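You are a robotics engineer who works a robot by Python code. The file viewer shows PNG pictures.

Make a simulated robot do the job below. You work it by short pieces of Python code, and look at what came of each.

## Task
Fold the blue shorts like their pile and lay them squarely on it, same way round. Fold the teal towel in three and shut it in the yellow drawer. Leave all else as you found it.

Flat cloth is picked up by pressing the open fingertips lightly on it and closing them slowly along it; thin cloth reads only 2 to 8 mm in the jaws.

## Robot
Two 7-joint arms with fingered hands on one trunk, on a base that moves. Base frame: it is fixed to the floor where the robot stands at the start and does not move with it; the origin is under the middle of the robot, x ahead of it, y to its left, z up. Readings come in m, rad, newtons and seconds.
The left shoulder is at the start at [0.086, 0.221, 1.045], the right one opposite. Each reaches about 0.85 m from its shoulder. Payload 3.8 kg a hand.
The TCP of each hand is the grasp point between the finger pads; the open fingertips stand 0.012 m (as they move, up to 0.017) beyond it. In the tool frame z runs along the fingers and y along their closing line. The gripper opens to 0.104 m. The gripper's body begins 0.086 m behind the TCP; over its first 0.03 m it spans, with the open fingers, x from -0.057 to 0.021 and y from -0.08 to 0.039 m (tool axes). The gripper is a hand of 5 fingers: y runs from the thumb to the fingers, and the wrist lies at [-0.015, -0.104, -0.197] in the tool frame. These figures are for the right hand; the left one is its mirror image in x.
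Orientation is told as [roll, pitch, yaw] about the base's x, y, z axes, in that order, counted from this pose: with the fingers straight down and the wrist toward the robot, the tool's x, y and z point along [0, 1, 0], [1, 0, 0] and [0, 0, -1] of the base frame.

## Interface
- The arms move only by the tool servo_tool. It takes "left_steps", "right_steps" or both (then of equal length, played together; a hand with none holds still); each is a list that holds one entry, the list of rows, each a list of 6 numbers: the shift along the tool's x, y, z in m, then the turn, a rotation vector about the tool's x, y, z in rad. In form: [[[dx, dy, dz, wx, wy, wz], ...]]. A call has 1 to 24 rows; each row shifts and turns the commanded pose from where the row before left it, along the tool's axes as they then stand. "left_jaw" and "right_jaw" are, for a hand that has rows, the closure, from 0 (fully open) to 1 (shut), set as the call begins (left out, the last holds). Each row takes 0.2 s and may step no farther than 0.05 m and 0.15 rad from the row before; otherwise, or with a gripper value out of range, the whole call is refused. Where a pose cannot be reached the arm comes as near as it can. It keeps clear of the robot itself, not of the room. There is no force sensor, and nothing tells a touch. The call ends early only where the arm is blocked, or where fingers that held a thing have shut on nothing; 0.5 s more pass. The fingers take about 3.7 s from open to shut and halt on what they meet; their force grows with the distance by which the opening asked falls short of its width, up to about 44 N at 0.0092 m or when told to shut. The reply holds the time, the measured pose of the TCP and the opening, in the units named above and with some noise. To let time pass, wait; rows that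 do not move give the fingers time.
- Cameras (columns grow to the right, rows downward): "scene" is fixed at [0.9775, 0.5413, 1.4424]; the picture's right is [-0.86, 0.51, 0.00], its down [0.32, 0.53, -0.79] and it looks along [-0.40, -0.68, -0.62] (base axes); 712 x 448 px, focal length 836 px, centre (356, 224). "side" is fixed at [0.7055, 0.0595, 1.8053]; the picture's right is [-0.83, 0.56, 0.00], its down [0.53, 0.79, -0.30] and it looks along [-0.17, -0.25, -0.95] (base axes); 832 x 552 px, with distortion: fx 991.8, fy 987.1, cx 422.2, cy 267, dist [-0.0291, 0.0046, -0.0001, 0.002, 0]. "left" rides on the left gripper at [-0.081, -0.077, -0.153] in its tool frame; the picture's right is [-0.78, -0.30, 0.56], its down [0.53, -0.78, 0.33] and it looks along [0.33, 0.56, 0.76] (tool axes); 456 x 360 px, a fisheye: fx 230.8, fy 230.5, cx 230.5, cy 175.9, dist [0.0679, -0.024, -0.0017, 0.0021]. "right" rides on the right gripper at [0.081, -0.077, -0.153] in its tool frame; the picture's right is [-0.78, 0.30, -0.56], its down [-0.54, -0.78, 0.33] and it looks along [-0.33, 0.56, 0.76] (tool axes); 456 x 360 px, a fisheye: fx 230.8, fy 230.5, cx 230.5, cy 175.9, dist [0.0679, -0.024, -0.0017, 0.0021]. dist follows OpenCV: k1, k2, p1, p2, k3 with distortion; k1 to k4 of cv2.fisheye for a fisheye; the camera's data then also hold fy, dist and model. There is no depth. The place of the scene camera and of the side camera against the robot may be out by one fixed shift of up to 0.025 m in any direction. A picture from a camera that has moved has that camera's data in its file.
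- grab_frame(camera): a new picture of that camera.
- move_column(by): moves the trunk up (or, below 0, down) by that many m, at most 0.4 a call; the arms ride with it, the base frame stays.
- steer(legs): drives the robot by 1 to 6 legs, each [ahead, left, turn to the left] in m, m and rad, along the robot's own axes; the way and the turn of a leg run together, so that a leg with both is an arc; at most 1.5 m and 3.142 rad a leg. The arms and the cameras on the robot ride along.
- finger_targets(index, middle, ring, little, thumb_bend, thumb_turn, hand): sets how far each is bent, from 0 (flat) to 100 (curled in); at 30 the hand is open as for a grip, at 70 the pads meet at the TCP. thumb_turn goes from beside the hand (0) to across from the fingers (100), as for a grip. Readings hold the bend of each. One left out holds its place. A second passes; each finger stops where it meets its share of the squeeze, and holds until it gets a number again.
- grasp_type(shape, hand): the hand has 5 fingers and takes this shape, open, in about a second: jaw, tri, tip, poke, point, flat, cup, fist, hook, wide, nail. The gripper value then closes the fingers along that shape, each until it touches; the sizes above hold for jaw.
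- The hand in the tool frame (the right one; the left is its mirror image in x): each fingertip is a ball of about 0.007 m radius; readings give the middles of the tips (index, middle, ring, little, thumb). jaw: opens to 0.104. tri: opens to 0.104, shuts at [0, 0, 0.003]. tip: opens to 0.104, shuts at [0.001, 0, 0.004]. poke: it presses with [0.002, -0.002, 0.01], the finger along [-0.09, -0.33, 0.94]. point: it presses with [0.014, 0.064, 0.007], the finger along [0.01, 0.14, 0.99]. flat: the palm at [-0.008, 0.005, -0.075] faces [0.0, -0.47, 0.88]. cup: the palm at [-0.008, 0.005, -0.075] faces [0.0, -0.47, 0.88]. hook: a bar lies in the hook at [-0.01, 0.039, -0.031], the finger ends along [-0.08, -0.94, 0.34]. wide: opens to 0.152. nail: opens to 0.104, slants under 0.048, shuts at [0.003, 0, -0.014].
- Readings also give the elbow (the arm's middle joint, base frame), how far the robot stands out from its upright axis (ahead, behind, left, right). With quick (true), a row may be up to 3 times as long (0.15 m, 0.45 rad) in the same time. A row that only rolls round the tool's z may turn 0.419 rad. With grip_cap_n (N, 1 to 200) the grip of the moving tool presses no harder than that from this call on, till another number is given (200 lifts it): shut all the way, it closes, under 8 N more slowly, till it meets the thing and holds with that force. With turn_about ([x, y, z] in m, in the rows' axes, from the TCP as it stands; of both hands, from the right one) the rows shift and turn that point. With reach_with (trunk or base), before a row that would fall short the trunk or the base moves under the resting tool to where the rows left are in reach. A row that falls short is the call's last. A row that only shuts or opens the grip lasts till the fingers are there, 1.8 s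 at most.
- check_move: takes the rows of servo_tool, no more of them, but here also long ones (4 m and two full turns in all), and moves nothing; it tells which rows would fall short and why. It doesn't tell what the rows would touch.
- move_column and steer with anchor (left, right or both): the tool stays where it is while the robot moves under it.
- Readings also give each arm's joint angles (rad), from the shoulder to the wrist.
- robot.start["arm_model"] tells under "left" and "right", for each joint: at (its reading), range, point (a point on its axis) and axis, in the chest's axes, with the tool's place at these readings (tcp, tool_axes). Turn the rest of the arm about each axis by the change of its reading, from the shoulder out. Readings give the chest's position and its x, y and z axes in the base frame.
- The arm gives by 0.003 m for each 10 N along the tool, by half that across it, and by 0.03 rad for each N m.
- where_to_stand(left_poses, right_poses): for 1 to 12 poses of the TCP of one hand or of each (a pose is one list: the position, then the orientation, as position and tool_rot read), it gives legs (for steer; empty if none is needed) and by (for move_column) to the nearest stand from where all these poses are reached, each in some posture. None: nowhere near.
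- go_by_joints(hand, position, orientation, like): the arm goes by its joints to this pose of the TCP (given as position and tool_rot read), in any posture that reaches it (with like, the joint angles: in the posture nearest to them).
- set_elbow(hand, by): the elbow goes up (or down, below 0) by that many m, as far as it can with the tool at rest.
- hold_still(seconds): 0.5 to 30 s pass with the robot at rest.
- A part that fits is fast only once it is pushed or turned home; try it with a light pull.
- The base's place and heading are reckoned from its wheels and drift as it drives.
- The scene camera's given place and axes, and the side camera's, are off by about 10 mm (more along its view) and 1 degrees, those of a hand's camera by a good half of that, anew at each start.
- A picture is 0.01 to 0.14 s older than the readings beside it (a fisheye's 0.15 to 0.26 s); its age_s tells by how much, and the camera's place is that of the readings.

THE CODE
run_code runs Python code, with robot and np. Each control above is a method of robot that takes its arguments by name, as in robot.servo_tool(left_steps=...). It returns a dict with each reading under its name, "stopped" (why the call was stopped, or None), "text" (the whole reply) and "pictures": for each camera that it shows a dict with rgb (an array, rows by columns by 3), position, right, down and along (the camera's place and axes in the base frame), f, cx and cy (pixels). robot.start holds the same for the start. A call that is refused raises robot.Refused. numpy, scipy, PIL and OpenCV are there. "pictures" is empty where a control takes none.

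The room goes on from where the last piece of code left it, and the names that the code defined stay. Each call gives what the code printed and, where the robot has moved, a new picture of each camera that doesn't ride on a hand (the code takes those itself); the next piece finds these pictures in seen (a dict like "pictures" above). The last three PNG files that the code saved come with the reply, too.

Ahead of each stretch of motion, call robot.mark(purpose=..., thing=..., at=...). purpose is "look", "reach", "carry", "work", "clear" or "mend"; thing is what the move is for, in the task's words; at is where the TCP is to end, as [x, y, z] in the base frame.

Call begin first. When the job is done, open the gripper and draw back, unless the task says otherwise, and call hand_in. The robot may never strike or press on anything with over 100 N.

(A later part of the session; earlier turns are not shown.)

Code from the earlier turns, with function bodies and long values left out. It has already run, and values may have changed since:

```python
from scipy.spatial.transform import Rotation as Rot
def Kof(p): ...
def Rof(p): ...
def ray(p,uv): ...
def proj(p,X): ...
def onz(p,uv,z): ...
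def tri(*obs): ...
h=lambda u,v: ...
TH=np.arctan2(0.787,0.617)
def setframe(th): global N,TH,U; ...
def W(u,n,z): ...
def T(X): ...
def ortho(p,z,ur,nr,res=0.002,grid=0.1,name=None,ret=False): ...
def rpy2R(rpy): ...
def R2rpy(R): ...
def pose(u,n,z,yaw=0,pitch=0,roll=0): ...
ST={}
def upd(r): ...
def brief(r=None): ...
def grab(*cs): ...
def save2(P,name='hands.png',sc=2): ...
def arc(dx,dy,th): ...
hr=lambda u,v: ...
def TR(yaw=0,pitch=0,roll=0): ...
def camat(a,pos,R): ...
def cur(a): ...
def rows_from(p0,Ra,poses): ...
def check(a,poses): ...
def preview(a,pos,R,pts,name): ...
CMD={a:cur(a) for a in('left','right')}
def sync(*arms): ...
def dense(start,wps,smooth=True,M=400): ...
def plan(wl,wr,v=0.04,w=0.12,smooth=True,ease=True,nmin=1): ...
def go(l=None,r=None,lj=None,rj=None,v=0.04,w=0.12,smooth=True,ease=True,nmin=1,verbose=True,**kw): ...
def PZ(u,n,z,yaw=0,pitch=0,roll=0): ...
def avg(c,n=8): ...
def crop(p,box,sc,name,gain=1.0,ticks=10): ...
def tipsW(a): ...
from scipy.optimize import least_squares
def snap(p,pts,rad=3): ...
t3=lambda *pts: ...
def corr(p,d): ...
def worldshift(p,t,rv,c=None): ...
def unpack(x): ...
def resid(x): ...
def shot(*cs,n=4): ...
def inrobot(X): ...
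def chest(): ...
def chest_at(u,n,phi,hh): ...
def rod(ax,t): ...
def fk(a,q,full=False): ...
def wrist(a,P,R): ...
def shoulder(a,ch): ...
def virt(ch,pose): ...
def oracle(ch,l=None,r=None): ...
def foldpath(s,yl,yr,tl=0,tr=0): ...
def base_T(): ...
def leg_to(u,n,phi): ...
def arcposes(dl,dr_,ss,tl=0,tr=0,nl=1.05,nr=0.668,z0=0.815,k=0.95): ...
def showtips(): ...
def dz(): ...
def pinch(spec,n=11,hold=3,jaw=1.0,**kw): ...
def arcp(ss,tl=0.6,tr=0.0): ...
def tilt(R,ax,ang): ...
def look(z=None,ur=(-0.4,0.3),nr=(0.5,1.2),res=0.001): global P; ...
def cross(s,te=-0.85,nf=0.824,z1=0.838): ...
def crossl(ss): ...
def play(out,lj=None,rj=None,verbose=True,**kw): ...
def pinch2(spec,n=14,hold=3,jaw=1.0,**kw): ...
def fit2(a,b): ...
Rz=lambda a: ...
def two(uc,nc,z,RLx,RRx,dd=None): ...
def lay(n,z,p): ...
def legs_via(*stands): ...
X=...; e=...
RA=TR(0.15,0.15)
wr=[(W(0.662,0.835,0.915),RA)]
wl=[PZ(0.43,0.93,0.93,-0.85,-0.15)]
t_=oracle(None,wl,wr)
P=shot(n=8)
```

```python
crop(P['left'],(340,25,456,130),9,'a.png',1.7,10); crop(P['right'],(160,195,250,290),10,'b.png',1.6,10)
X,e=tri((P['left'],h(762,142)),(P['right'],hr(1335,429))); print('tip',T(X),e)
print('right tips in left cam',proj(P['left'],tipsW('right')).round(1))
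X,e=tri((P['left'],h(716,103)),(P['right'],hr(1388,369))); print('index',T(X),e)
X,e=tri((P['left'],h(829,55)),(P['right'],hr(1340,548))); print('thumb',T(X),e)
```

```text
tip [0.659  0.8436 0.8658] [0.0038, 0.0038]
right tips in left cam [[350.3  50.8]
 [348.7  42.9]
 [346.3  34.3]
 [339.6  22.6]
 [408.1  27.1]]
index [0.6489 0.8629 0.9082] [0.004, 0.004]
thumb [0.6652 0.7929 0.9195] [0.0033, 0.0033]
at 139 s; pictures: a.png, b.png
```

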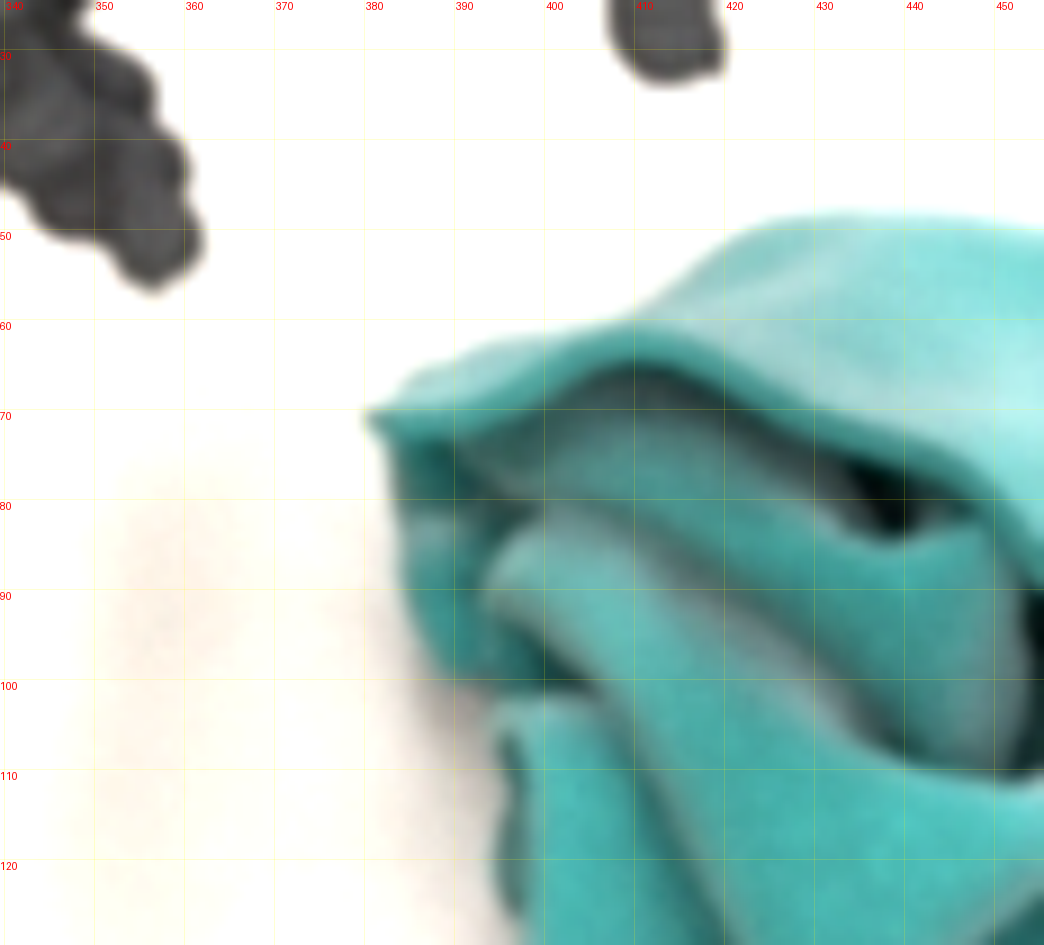

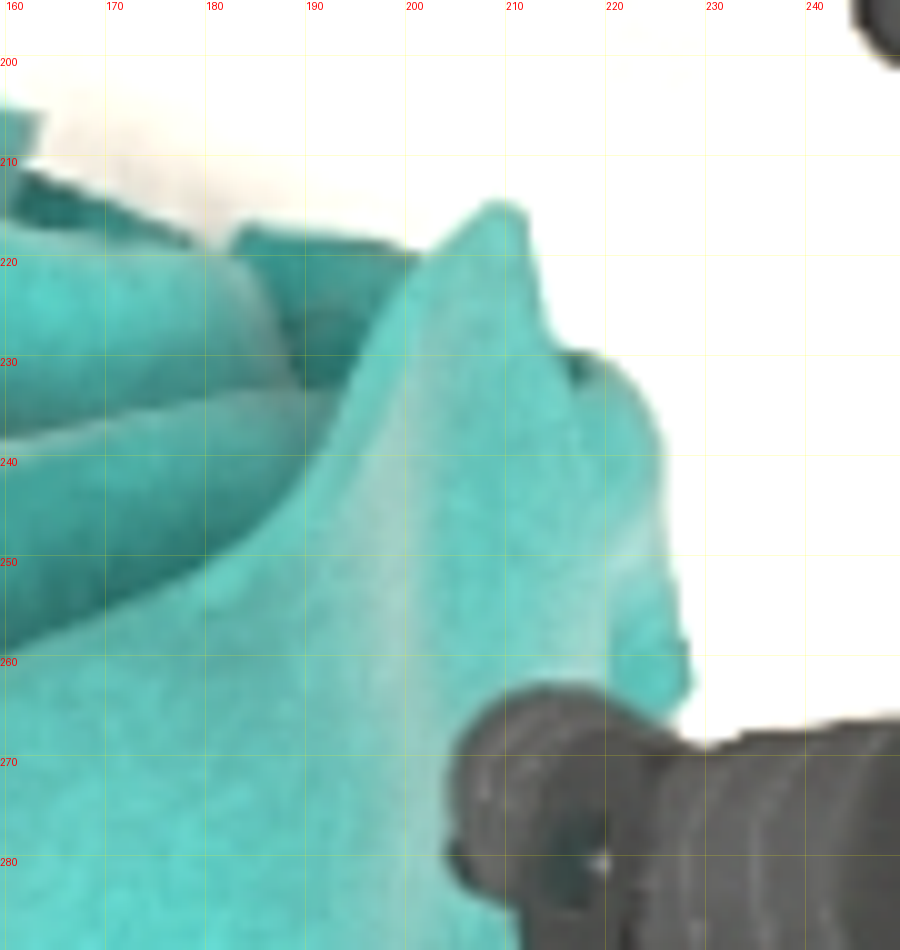

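```python
RA=TR(0.15,0.25)
go(r=[(W(0.663,0.843,0.885),RA),(W(0.663,0.840,0.865),RA)],rj=0.54,v=0.012); showtips()
P=shot(); save2(P,'a.png')
r=pinch2({'right':(-0.018,-0.006)},n=9,hold=3); showtips()
P=shot(); save2(P)
```

```text
t 140.1 stopped None base [0.306, 0.1253, 0.628] baseT [0.1565 0.2913] chest [0.1609 0.307  1.1383]
  left [0.4301 0.9297 0.9305] rpy [ 0.     -0.147  -0.8488] w 0.0745 elbow [0.0501 0.6709 1.069 ] q [1.466, 0.012, -1.127, 0.92, 0.908, -0.969, 0.253]
  right [0.6646 0.8397 0.8656] rpy [0.004  0.244  0.1512] w 0.0468 elbow [0.6081 0.4695 1.07  ] q [1.401, 0.712, -1.045, 0.881, 1.314, -1.262, -0.328]
  err right [ 0.0016 -0.0003  0.0006] [0.0071 0.0003 0.0002]
left [42.0, 42.0, 42.0, 42.0, 41.0, 99.0] 
 [[0.4663, 0.9536, 0.9334], [0.4563, 0.9672, 0.9332], [0.4443, 0.9793, 0.937], [0.4339, 0.9895, 0.9503], [0.3971, 0.9008, 0.9211]]
right [52.0, 52.0, 52.0, 51.0, 52.0, 100.0] 
 [[0.6549, 0.868, 0.8537], [0.6705, 0.87, 0.8542], [0.6866, 0.8741, 0.8571], [0.7014, 0.8811, 0.8683], [0.6695, 0.8082, 0.8703]]
t 142.8 stopped None base [0.306, 0.1253, 0.628] baseT [0.1565 0.2913] chest [0.1609 0.307  1.1383]
  left [0.4301 0.9297 0.9305] rpy [ 0.     -0.147  -0.8488] w 0.0745 elbow [0.0501 0.6709 1.069 ] q [1.466, 0.012, -1.127, 0.92, 0.908, -0.969, 0.253]
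  right [0.6668 0.8213 0.8604] rpy [0.002  0.244  0.1512] w 0.0 elbow [0.6222 0.4477 1.0639] q [1.349, 0.794, -1.033, 1.007, 1.323, -1.257, -0.288]
  err right [ 0.0011 -0.0009  0.0014] [ 0.0061 -0.0014  0.0007]
left [42.0, 42.0, 42.0, 42.0, 41.0, 99.0] 
 [[0.4663, 0.9536, 0.9334], [0.4563, 0.9672, 0.9332], [0.4443, 0.9793, 0.937], [0.4339, 0.9895, 0.9503], [0.3971, 0.9008, 0.9211]]
right [72.0, 70.0, 72.0, 72.0, 70.0, 100.0] 
 [[0.6611, 0.8181, 0.8592], [0.6778, 0.8252, 0.8549], [0.6932, 0.8245, 0.8601], [0.7071, 0.832, 0.8713], [0.6686, 0.8256, 0.8579]]
at 145 s; pictures: scene, side, a.png, hands.png
```

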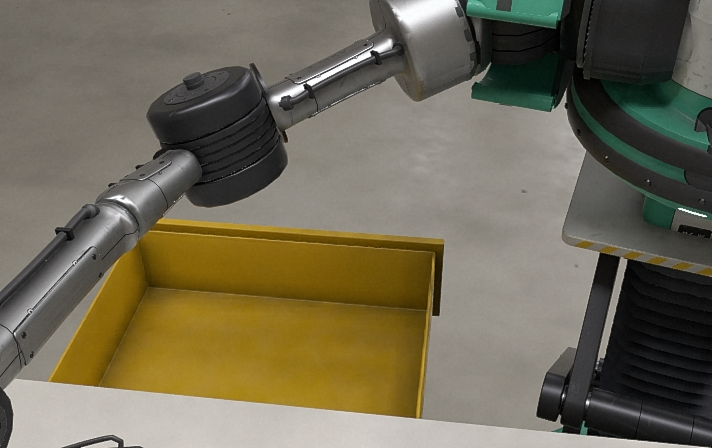

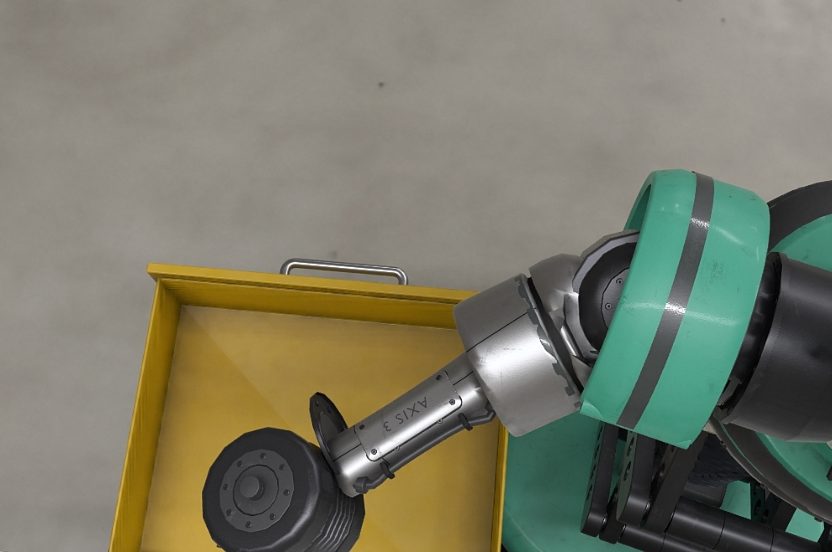

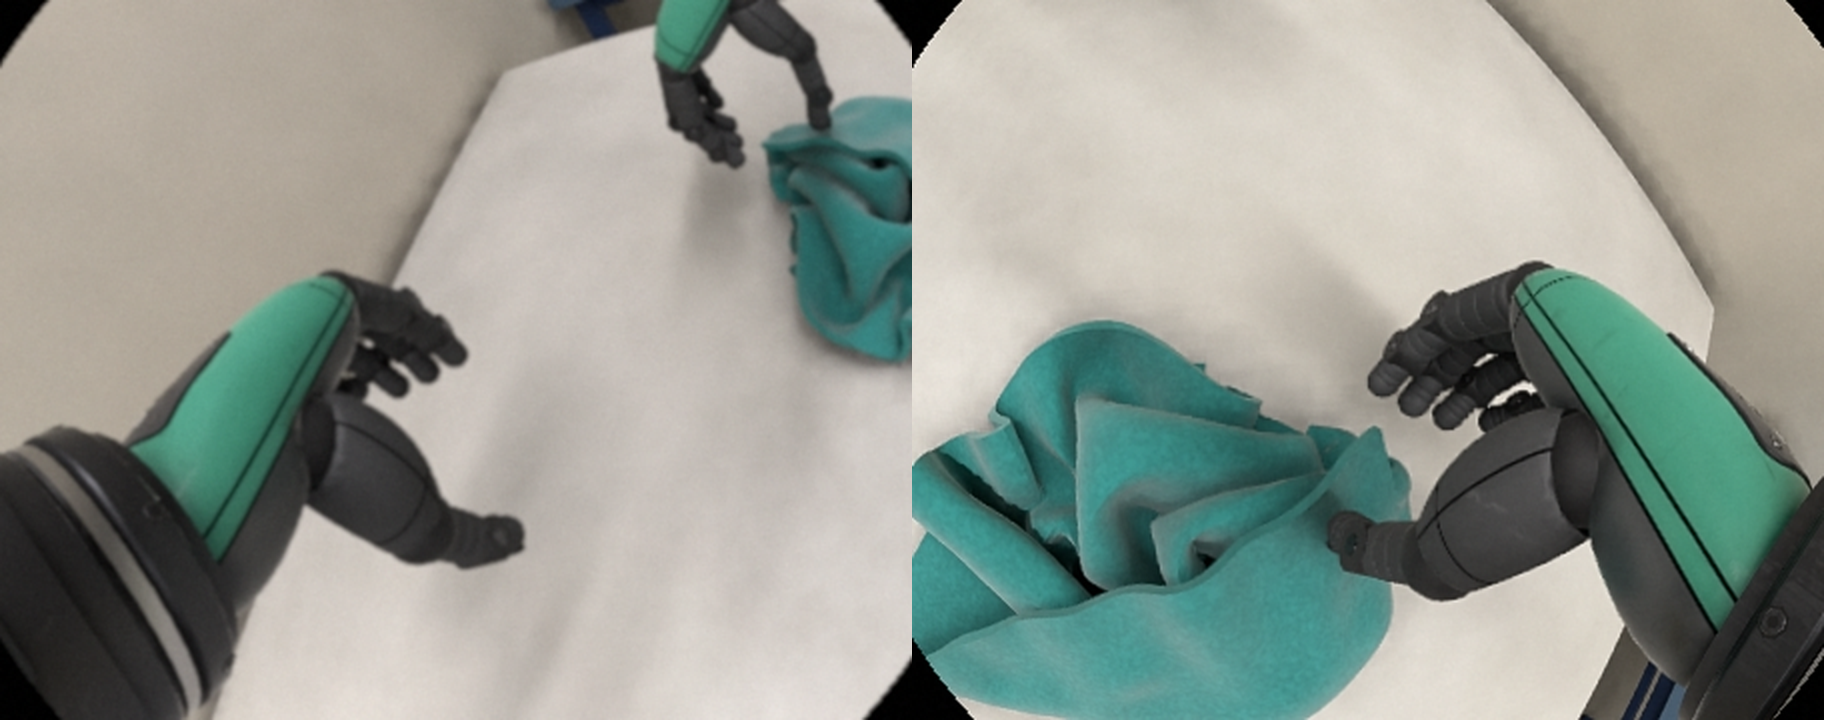

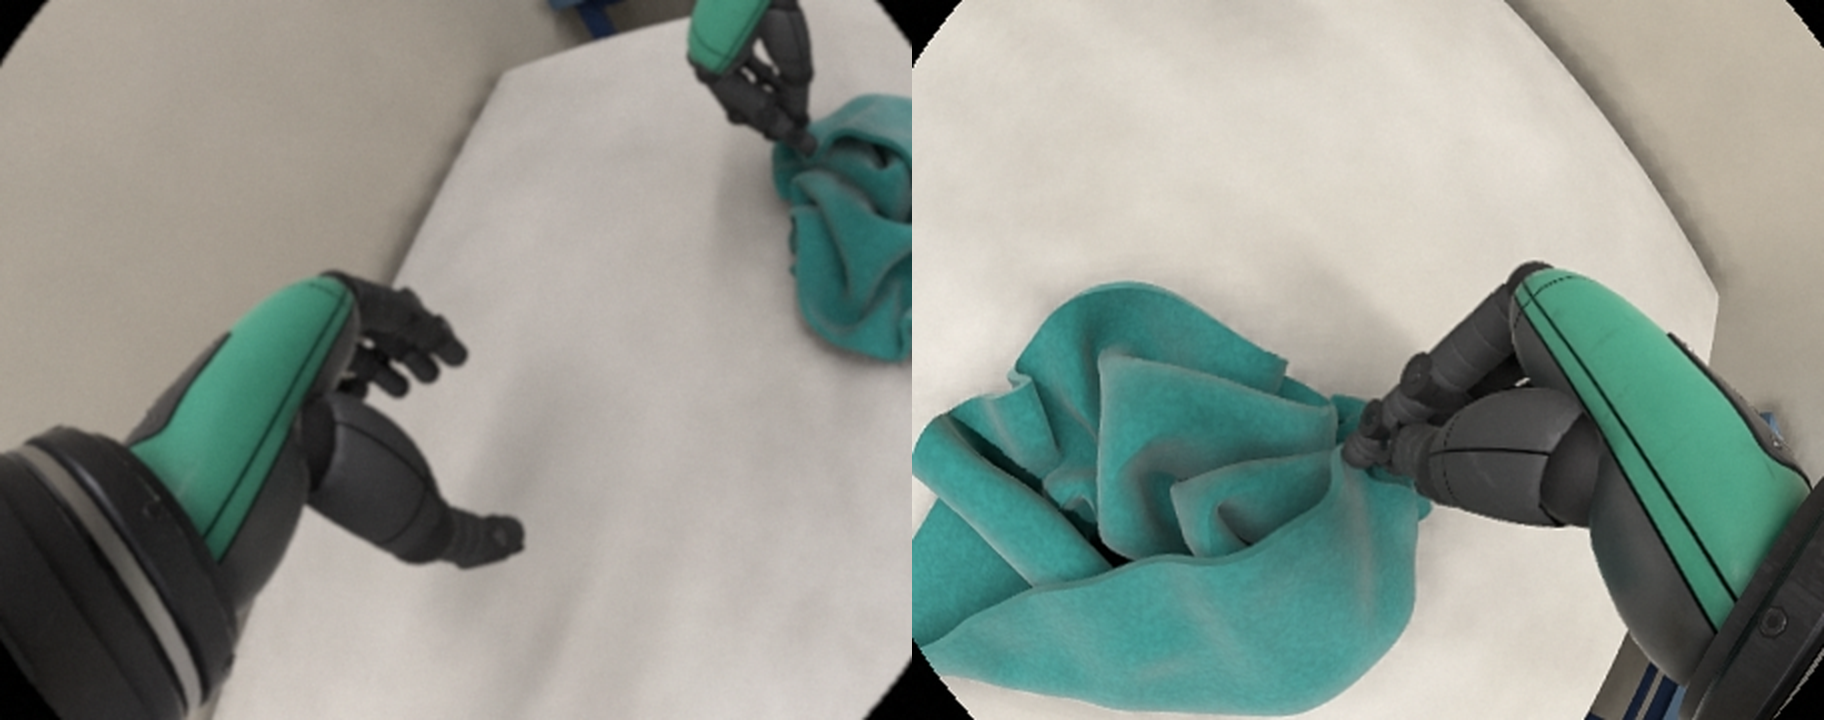

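```python
P=shot(n=8); crop(P['left'],(340,25,456,130),9,'a.png',1.7,10); crop(P['right'],(180,175,280,275),9,'b.png',1.6,10); print(ST['right_fingertips'])
```

```text
[[0.0061, -0.0019, 0.0017], [-0.0115, 0.0035, 0.0048], [-0.0266, -0.0007, 0.0004], [-0.0415, 0.0018, -0.0118], [-0.0025, 0.0045, 0.0014]]
at 151 s; pictures: a.png, b.png
```

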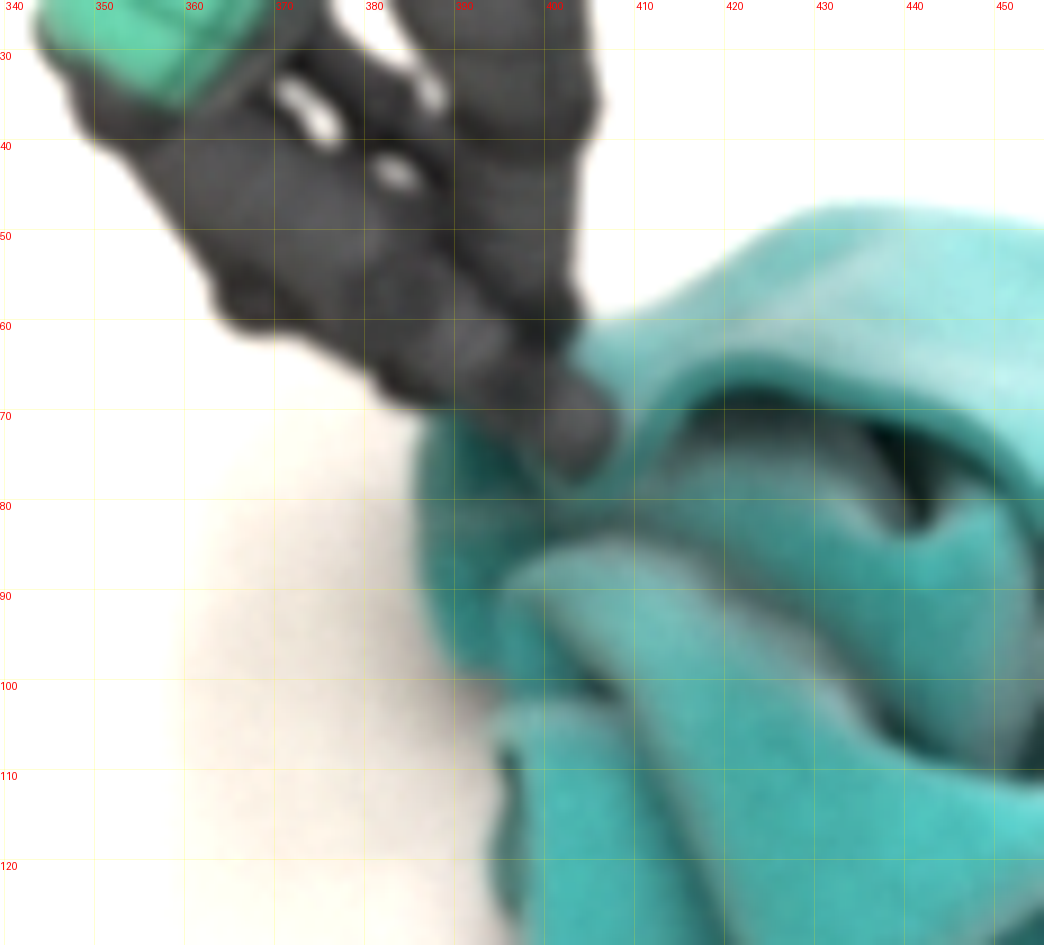

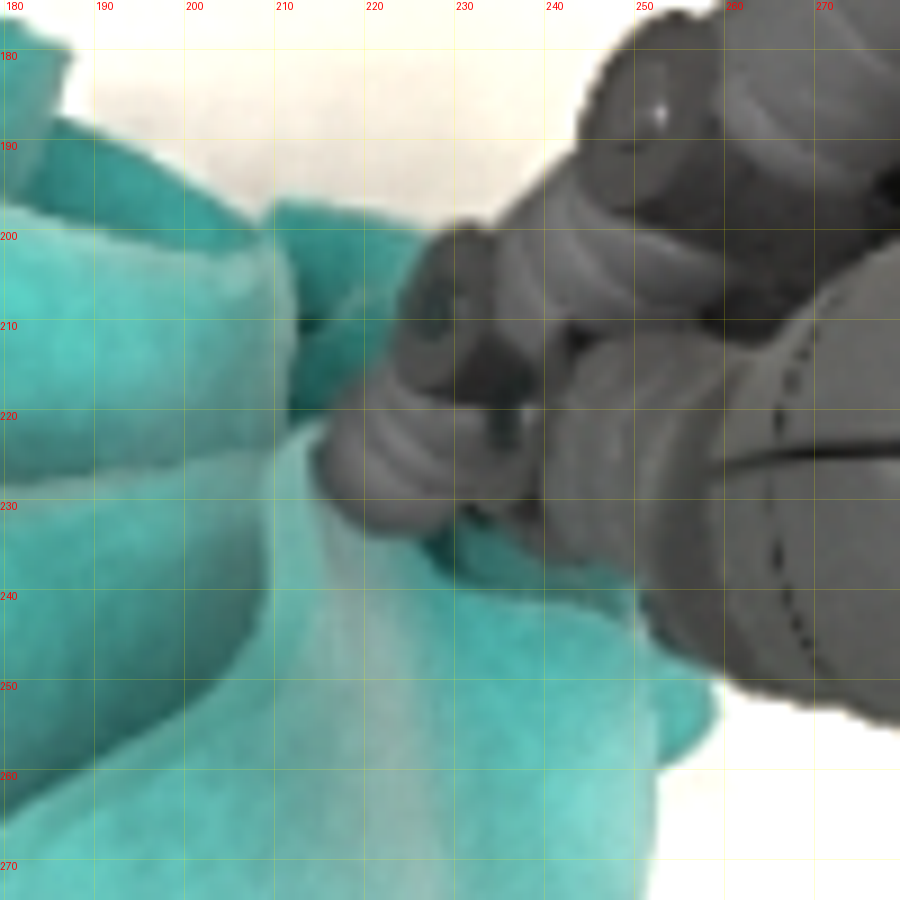

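```python
robot.mark(purpose='mend',thing='teal towel',at=list(W(0.664,0.835,0.85)))
go(r=[(W(0.665,0.828,0.878),RA),(W(0.664,0.838,0.882),RA)],rj=0.48,nmin=9); showtips()
P=shot(n=8); crop(P['left'],(340,25,456,130),9,'a.png',1.7,10); crop(P['right'],(170,165,280,295),8,'b.png',1.6,10)
```

```text
t 152.9 stopped None base [0.306, 0.1253, 0.628] baseT [0.1565 0.2913] chest [0.1608 0.3071 1.1383]
  left [0.4301 0.9297 0.9304] rpy [ 0.     -0.147  -0.8488] w 0.0745 elbow [0.0501 0.6709 1.069 ] q [1.466, 0.012, -1.127, 0.92, 0.908, -0.969, 0.253]
  right [0.6647 0.8378 0.8831] rpy [0.004  0.244  0.1512] w 0.0532 elbow [0.6106 0.4682 1.075 ] q [1.419, 0.724, -1.028, 0.909, 1.307, -1.299, -0.316]
  err right [ 0.0007 -0.0002  0.0011] [0.0071 0.0003 0.0002]
left [42.0, 42.0, 42.0, 42.0, 41.0, 99.0] 
 [[0.4663, 0.9536, 0.9333], [0.4563, 0.9672, 0.9331], [0.4443, 0.9793, 0.9369], [0.4339, 0.9895, 0.9502], [0.3971, 0.9008, 0.921]]
right [50.0, 49.0, 49.0, 49.0, 50.0, 100.0] 
 [[0.6536, 0.8685, 0.8717], [0.6703, 0.871, 0.871], [0.6865, 0.8744, 0.875], [0.7002, 0.8816, 0.8851], [0.6697, 0.8042, 0.8886]]
at 153 s; pictures: scene, side, a.png, b.png
```

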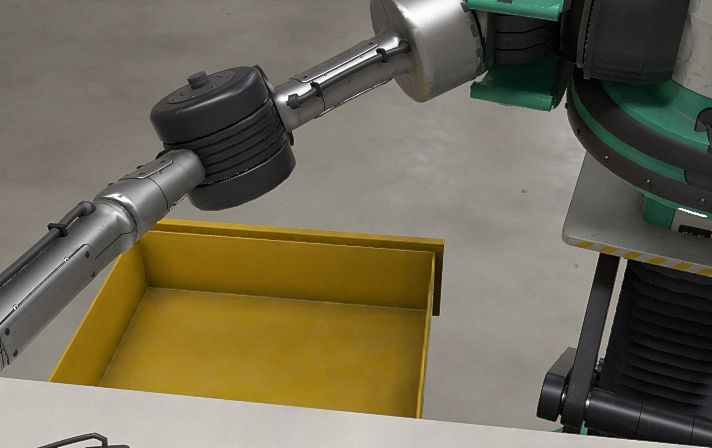

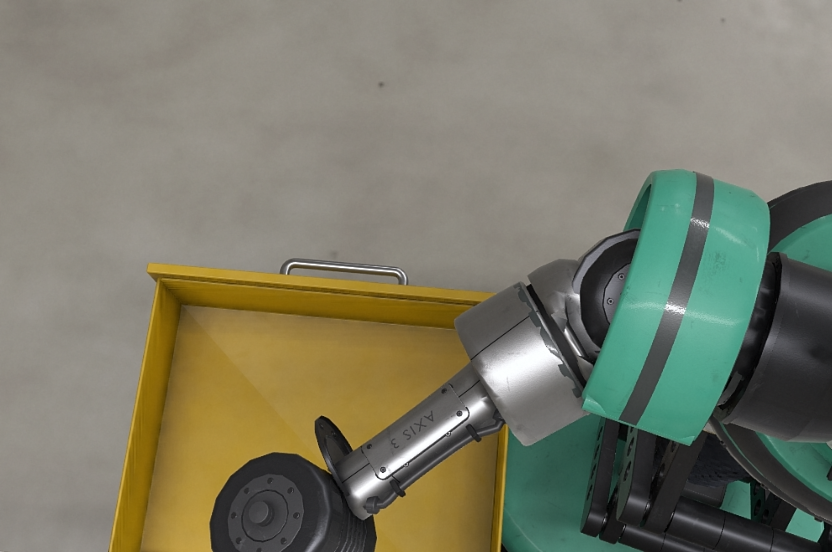

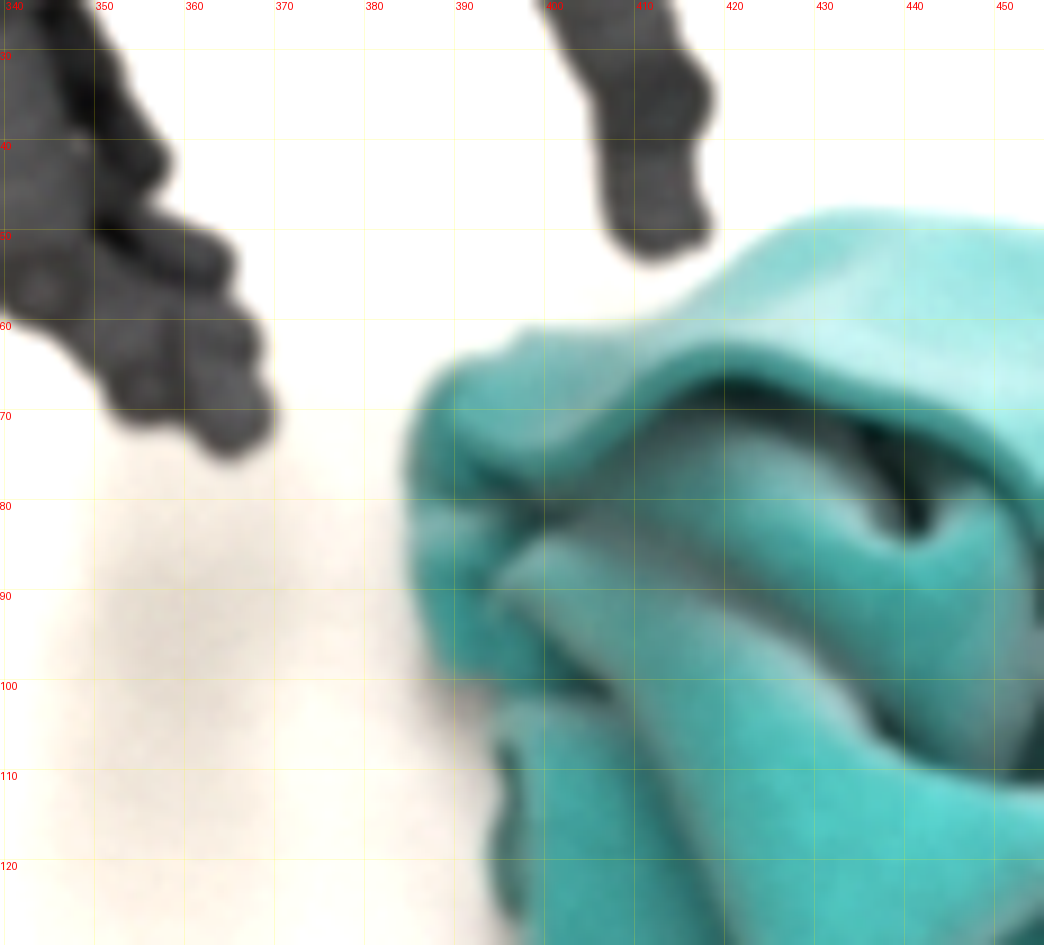

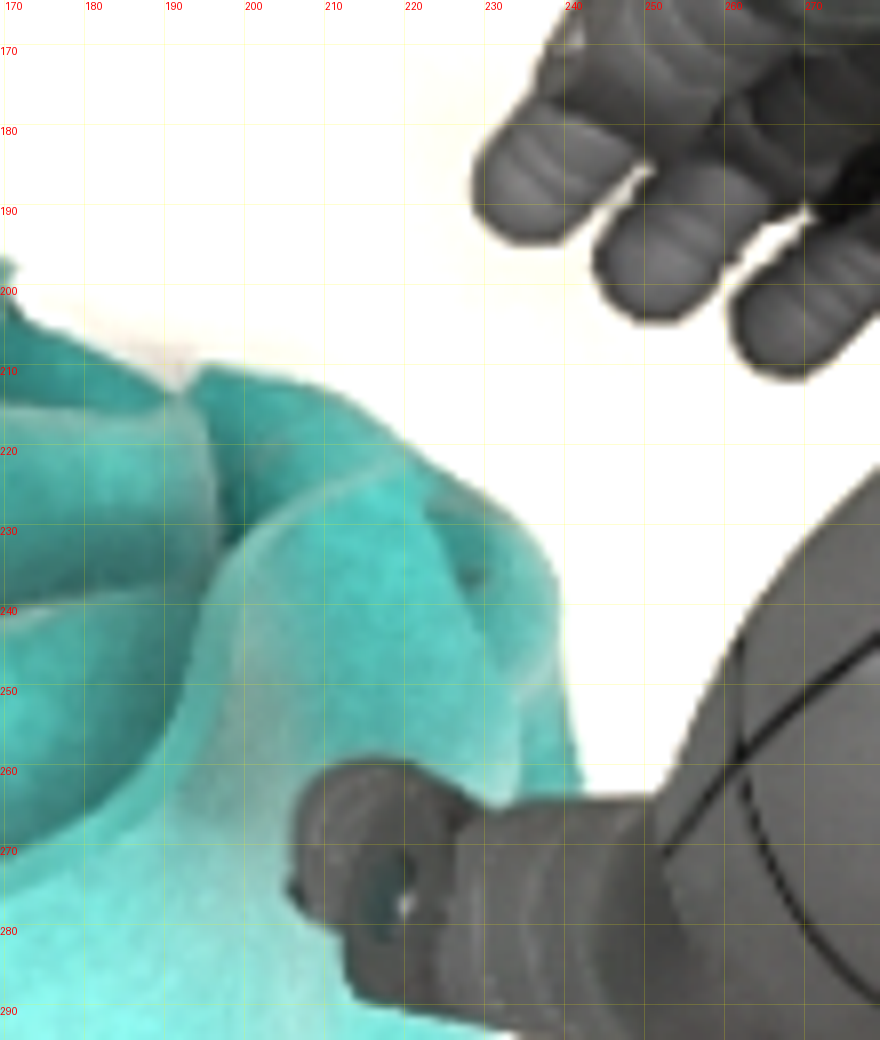

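```python
tw=tipsW('right'); print(proj(P['left'],tw[[0,4]]),proj(P['right'],tw[[0,4]]))
def fixcam(p,X,uv):
    f=lambda d:np.r_[((proj(worldshift(p,d[:3],d[3:]),X)-uv)/0.7).ravel(),d[:3]/0.005,d[3:]/0.006]
    s=least_squares(f,np.zeros(6)); return worldshift(p,s.x[:3],s.x[3:])
pl_=fixcam(P['left'],tw[[0,4]],np.array([(365,70.5),(412,48)])); pr_=fixcam(P['right'],tw[[0,4]],np.array([(236.5,187.5),(215.5,269)]))
for nm,a,b in [('tip',(389,68),(220,221)),('dip',(399,76),(200,232)),('arch',(420,64),(190,258)),('arch2',(420,64),(184,266)),('edge',(445,72),(170,274)),('under corner',(390,100),(195,210)),('side',(398,61),(233,258))]:
    X,e=tri((pl_,a),(pr_,b)); print(nm,T(X),e)
```

```text
[[358.3095  70.8647]
 [405.565   47.555 ]] [[236.7825 186.4798]
 [216.7138 269.1304]]
tip [0.6599 0.838  0.8677] [0.0007, 0.0007]
dip [0.6555 0.8246 0.8565] [0.0013, 0.0013]
arch [0.6531 0.7989 0.8768] [0.0017, 0.0017]
arch2 [0.6532 0.7953 0.8764] [0.0019, 0.0019]
edge [0.6506 0.7742 0.8662] [0.0078, 0.0078]
under corner [0.6515 0.8431 0.8169] [0.0003, 0.0003]
side [0.7026 0.8255 0.8431] [0.0014, 0.0014]
at 153 s; pictures: none, as the robot has not moved
```

```python
RA=TR(0.1,0.45)
g=0.026; off=T(RA@np.array([-0.0025,g,0.004])); print(off)
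f0=np.array([0.660,0.859,0.847]); tcp=f0-off; print(tcp,tcp+T(RA@np.array([0,-g,0.003])))
wr=[(W(tcp[0],tcp[1]+0.004,tcp[2]+0.015),RA),(W(*tcp),RA)]
print(oracle(None,None,wr))
go(r=wr,rj=0.64,v=0.01,nmin=5); showtips()
P=shot(n=6); crop(P['left'],(340,25,456,130),9,'a.png',1.7,10); crop(P['right'],(170,165,280,295),8,'b.png',1.6,10)
```

```text
[ 0.0003  0.0218 -0.0149]
[0.6597 0.8372 0.8619] [0.6621 0.8126 0.8705]
every row is in reach
t 154.3 stopped None base [0.306, 0.1253, 0.628] baseT [0.1565 0.2913] chest [0.1608 0.3071 1.1383]
  left [0.4301 0.9297 0.9304] rpy [ 0.     -0.147  -0.8488] w 0.0745 elbow [0.0501 0.6709 1.069 ] q [1.466, 0.012, -1.127, 0.92, 0.908, -0.969, 0.253]
  right [0.6614 0.8366 0.8626] rpy [-0.003   0.445   0.0972] w 0.0364 elbow [0.5618 0.5198 1.0911] q [1.524, 0.49, -1.1, 0.517, 1.229, -1.405, -0.377]
  err right [ 0.0018 -0.0006  0.0007] [ 0.0026 -0.005  -0.0015]
left [42.0, 42.0, 42.0, 42.0, 41.0, 99.0] 
 [[0.4663, 0.9536, 0.9333], [0.4563, 0.9672, 0.9331], [0.4443, 0.9793, 0.9369], [0.4339, 0.9895, 0.9502], [0.3971, 0.9008, 0.921]]
right [56.0, 56.0, 56.0, 56.0, 56.0, 100.0] 
 [[0.6541, 0.8561, 0.8483], [0.6708, 0.8593, 0.8478], [0.686, 0.8627, 0.8512], [0.6992, 0.8698, 0.8611], [0.6641, 0.8111, 0.8704]]
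at 154 s; pictures: scene, side, a.png, b.png
```

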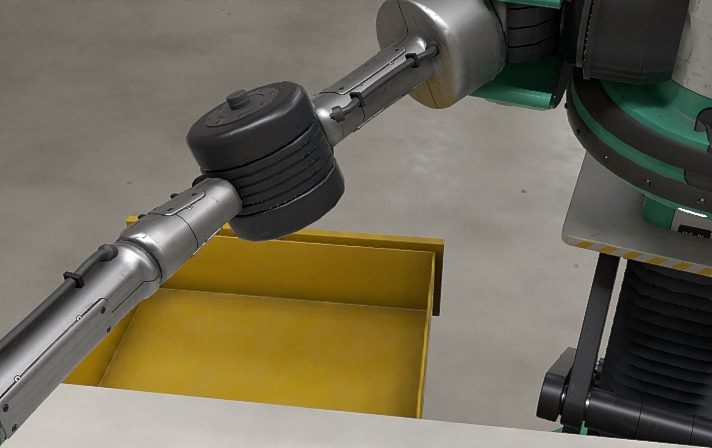

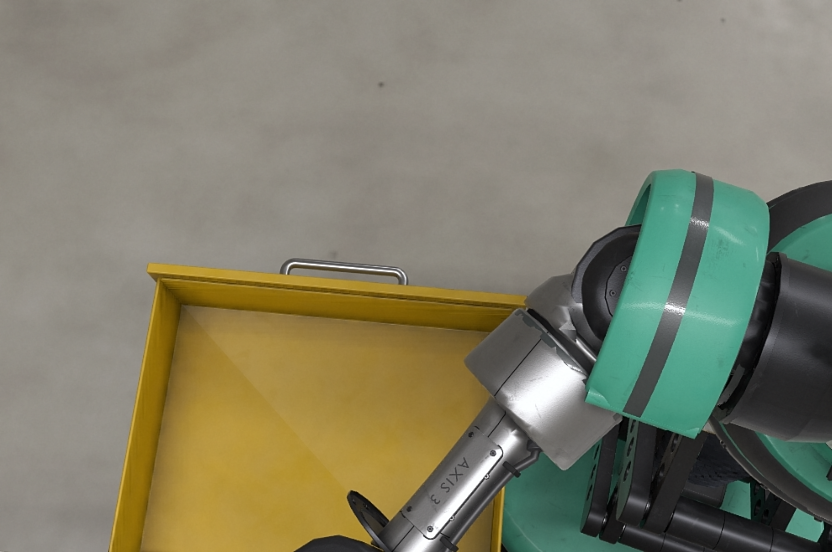

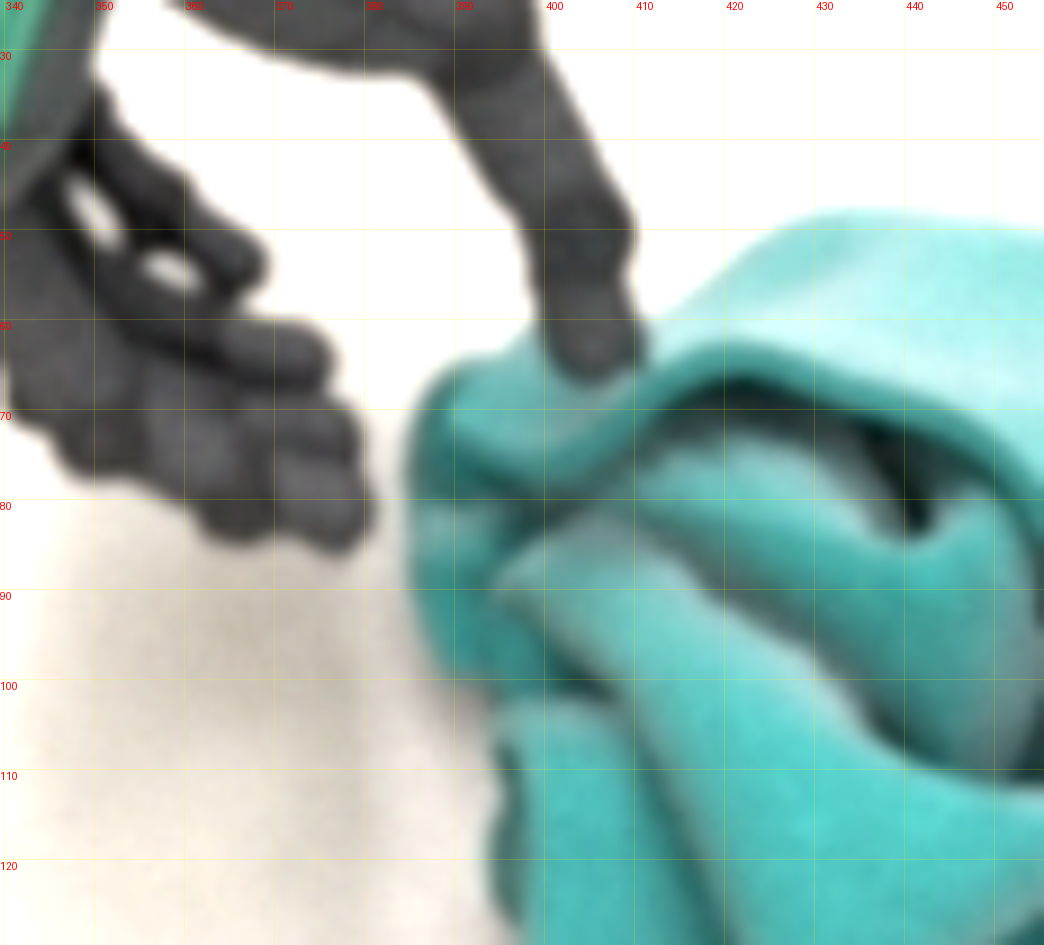

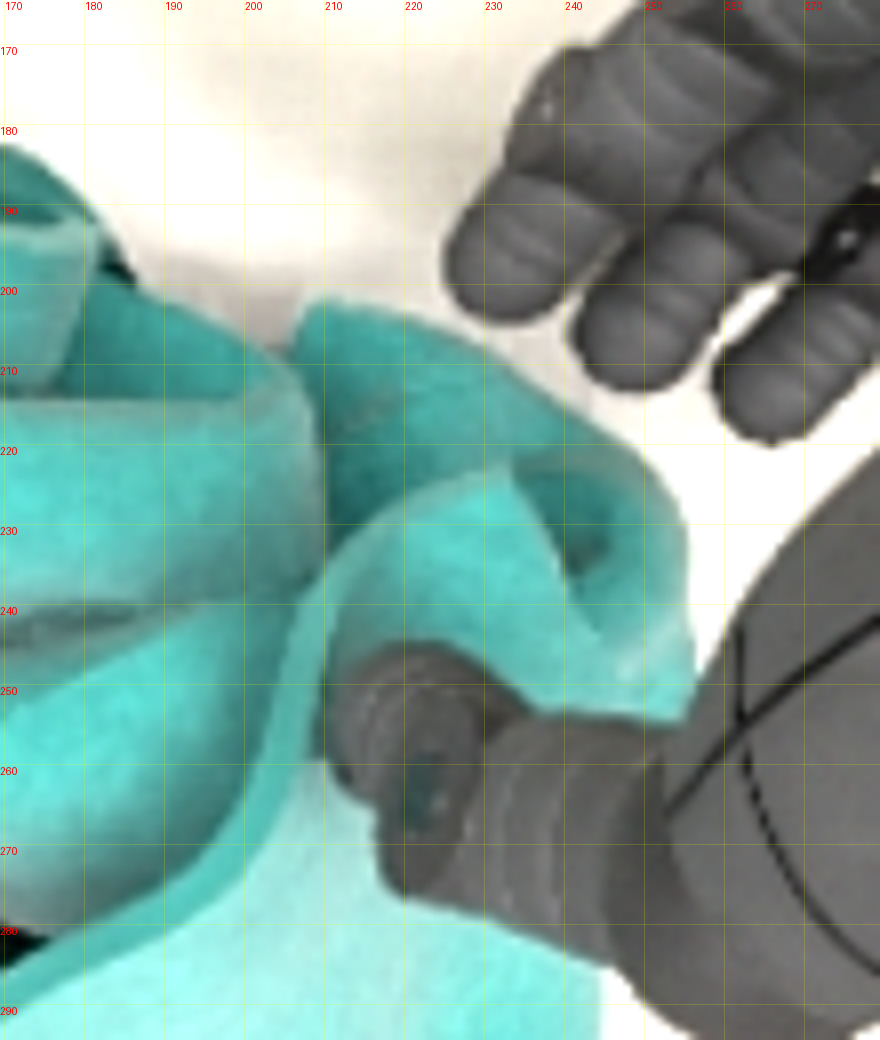

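```python
r=pinch2({'right':(-0.014,-0.004)},n=6,hold=4); showtips(); print(ST['right_fingertips'])
P=shot(n=6); crop(P['left'],(340,25,456,130),9,'a.png',1.7,10); crop(P['right'],(170,165,280,295),8,'b.png',1.6,10)
```

```text
t 156.8 stopped None base [0.306, 0.1253, 0.628] baseT [0.1565 0.2913] chest [0.1609 0.307  1.1383]
  left [0.4301 0.9297 0.9304] rpy [ 0.     -0.147  -0.8488] w 0.0745 elbow [0.0501 0.6709 1.069 ] q [1.466, 0.012, -1.127, 0.92, 0.908, -0.969, 0.253]
  right [0.6625 0.8229 0.8588] rpy [-0.004   0.445   0.0992] w 0.0 elbow [0.5831 0.4984 1.08  ] q [1.47, 0.588, -1.089, 0.695, 1.234, -1.421, -0.311]
  err right [ 0.0014 -0.0004  0.0009] [ 0.0022 -0.0058  0.0009]
left [42.0, 42.0, 42.0, 42.0, 41.0, 99.0] 
 [[0.4663, 0.9536, 0.9333], [0.4563, 0.9672, 0.9331], [0.4443, 0.9793, 0.9369], [0.4339, 0.9895, 0.9502], [0.3971, 0.9008, 0.921]]
right [71.0, 71.0, 72.0, 72.0, 75.0, 100.0] 
 [[0.6568, 0.8191, 0.8565], [0.6737, 0.8231, 0.8532], [0.6894, 0.8251, 0.8577], [0.7039, 0.8348, 0.8699], [0.6648, 0.8216, 0.8582]]
[[0.006, -0.0019, 0.0034], [-0.0112, 0.0016, 0.0055], [-0.027, 0.0, 0.0013], [-0.0425, 0.0022, -0.0132], [-0.0022, -0.0011, 0.0012]]
at 157 s; pictures: scene, side, a.png, b.png
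```

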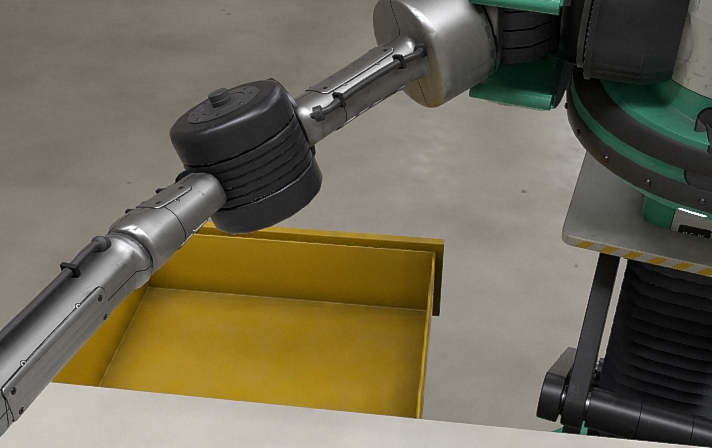

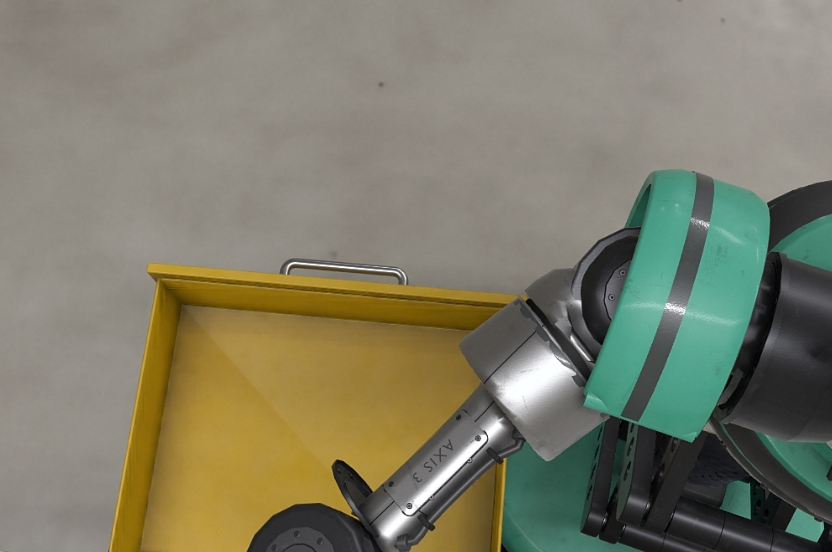

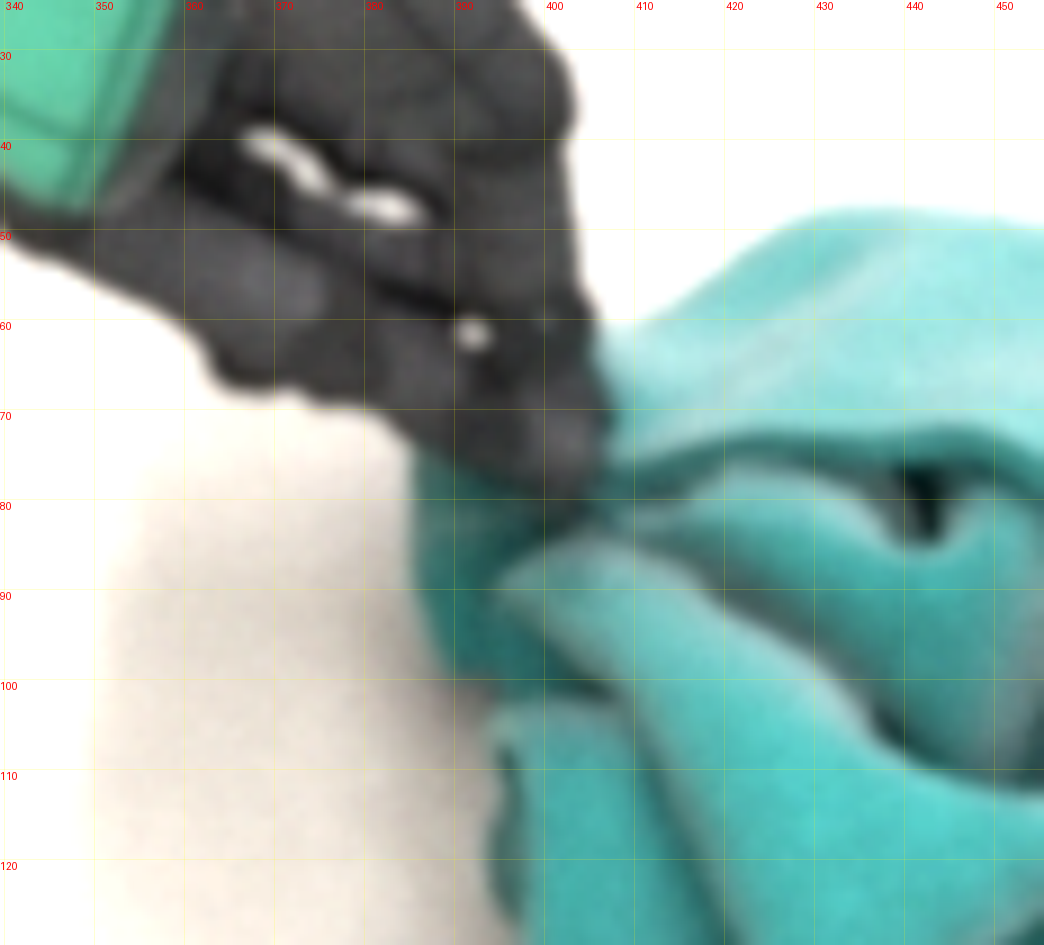

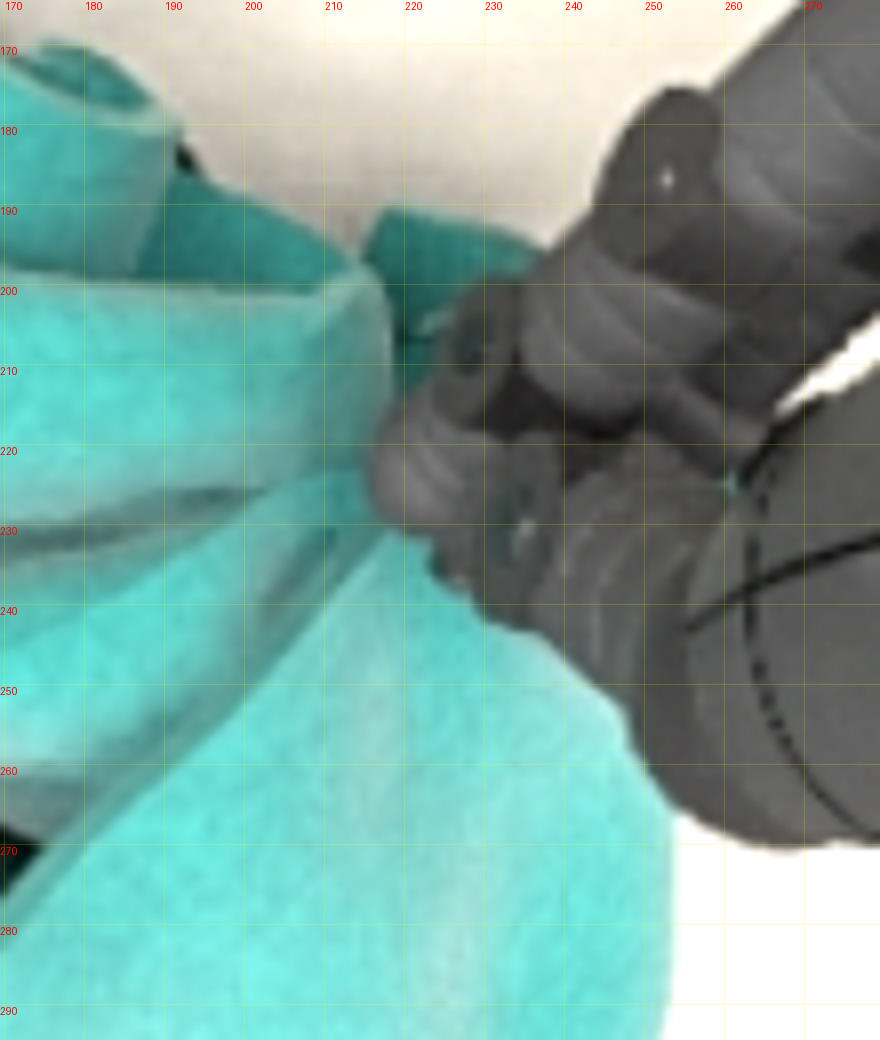

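```python
go(r=[(CMD['right'][0]+np.array([0,0,0.03]),RA)],v=0.012); print(ST['right_fingertips'])
P=shot(n=6); crop(P['left'],(340,15,456,130),9,'a.png',1.7,10); crop(P['right'],(150,165,280,295),8,'b.png',1.6,10)
```

```text
t 158.1 stopped None base [0.306, 0.1253, 0.628] baseT [0.1565 0.2913] chest [0.1608 0.3068 1.1388]
  left [0.4302 0.9295 0.9305] rpy [ 0.     -0.147  -0.8488] w 0.0745 elbow [0.0501 0.6709 1.069 ] q [1.464, 0.012, -1.127, 0.92, 0.908, -0.967, 0.251]
  right [0.6626 0.8221 0.8889] rpy [-0.005   0.445   0.0972] w 0.0 elbow [0.5878 0.4971 1.095 ] q [1.527, 0.611, -1.133, 0.724, 1.274, -1.461, -0.291]
  err right [ 0.0015 -0.0012  0.001 ] [ 0.0016 -0.0065 -0.0006]
[[0.006, -0.0019, 0.0034], [-0.0112, 0.003, 0.0044], [-0.027, 0.0, 0.0013], [-0.0425, 0.0022, -0.0132], [-0.0022, -0.0011, 0.0012]]
at 158 s; pictures: scene, side, a.png, b.png
```

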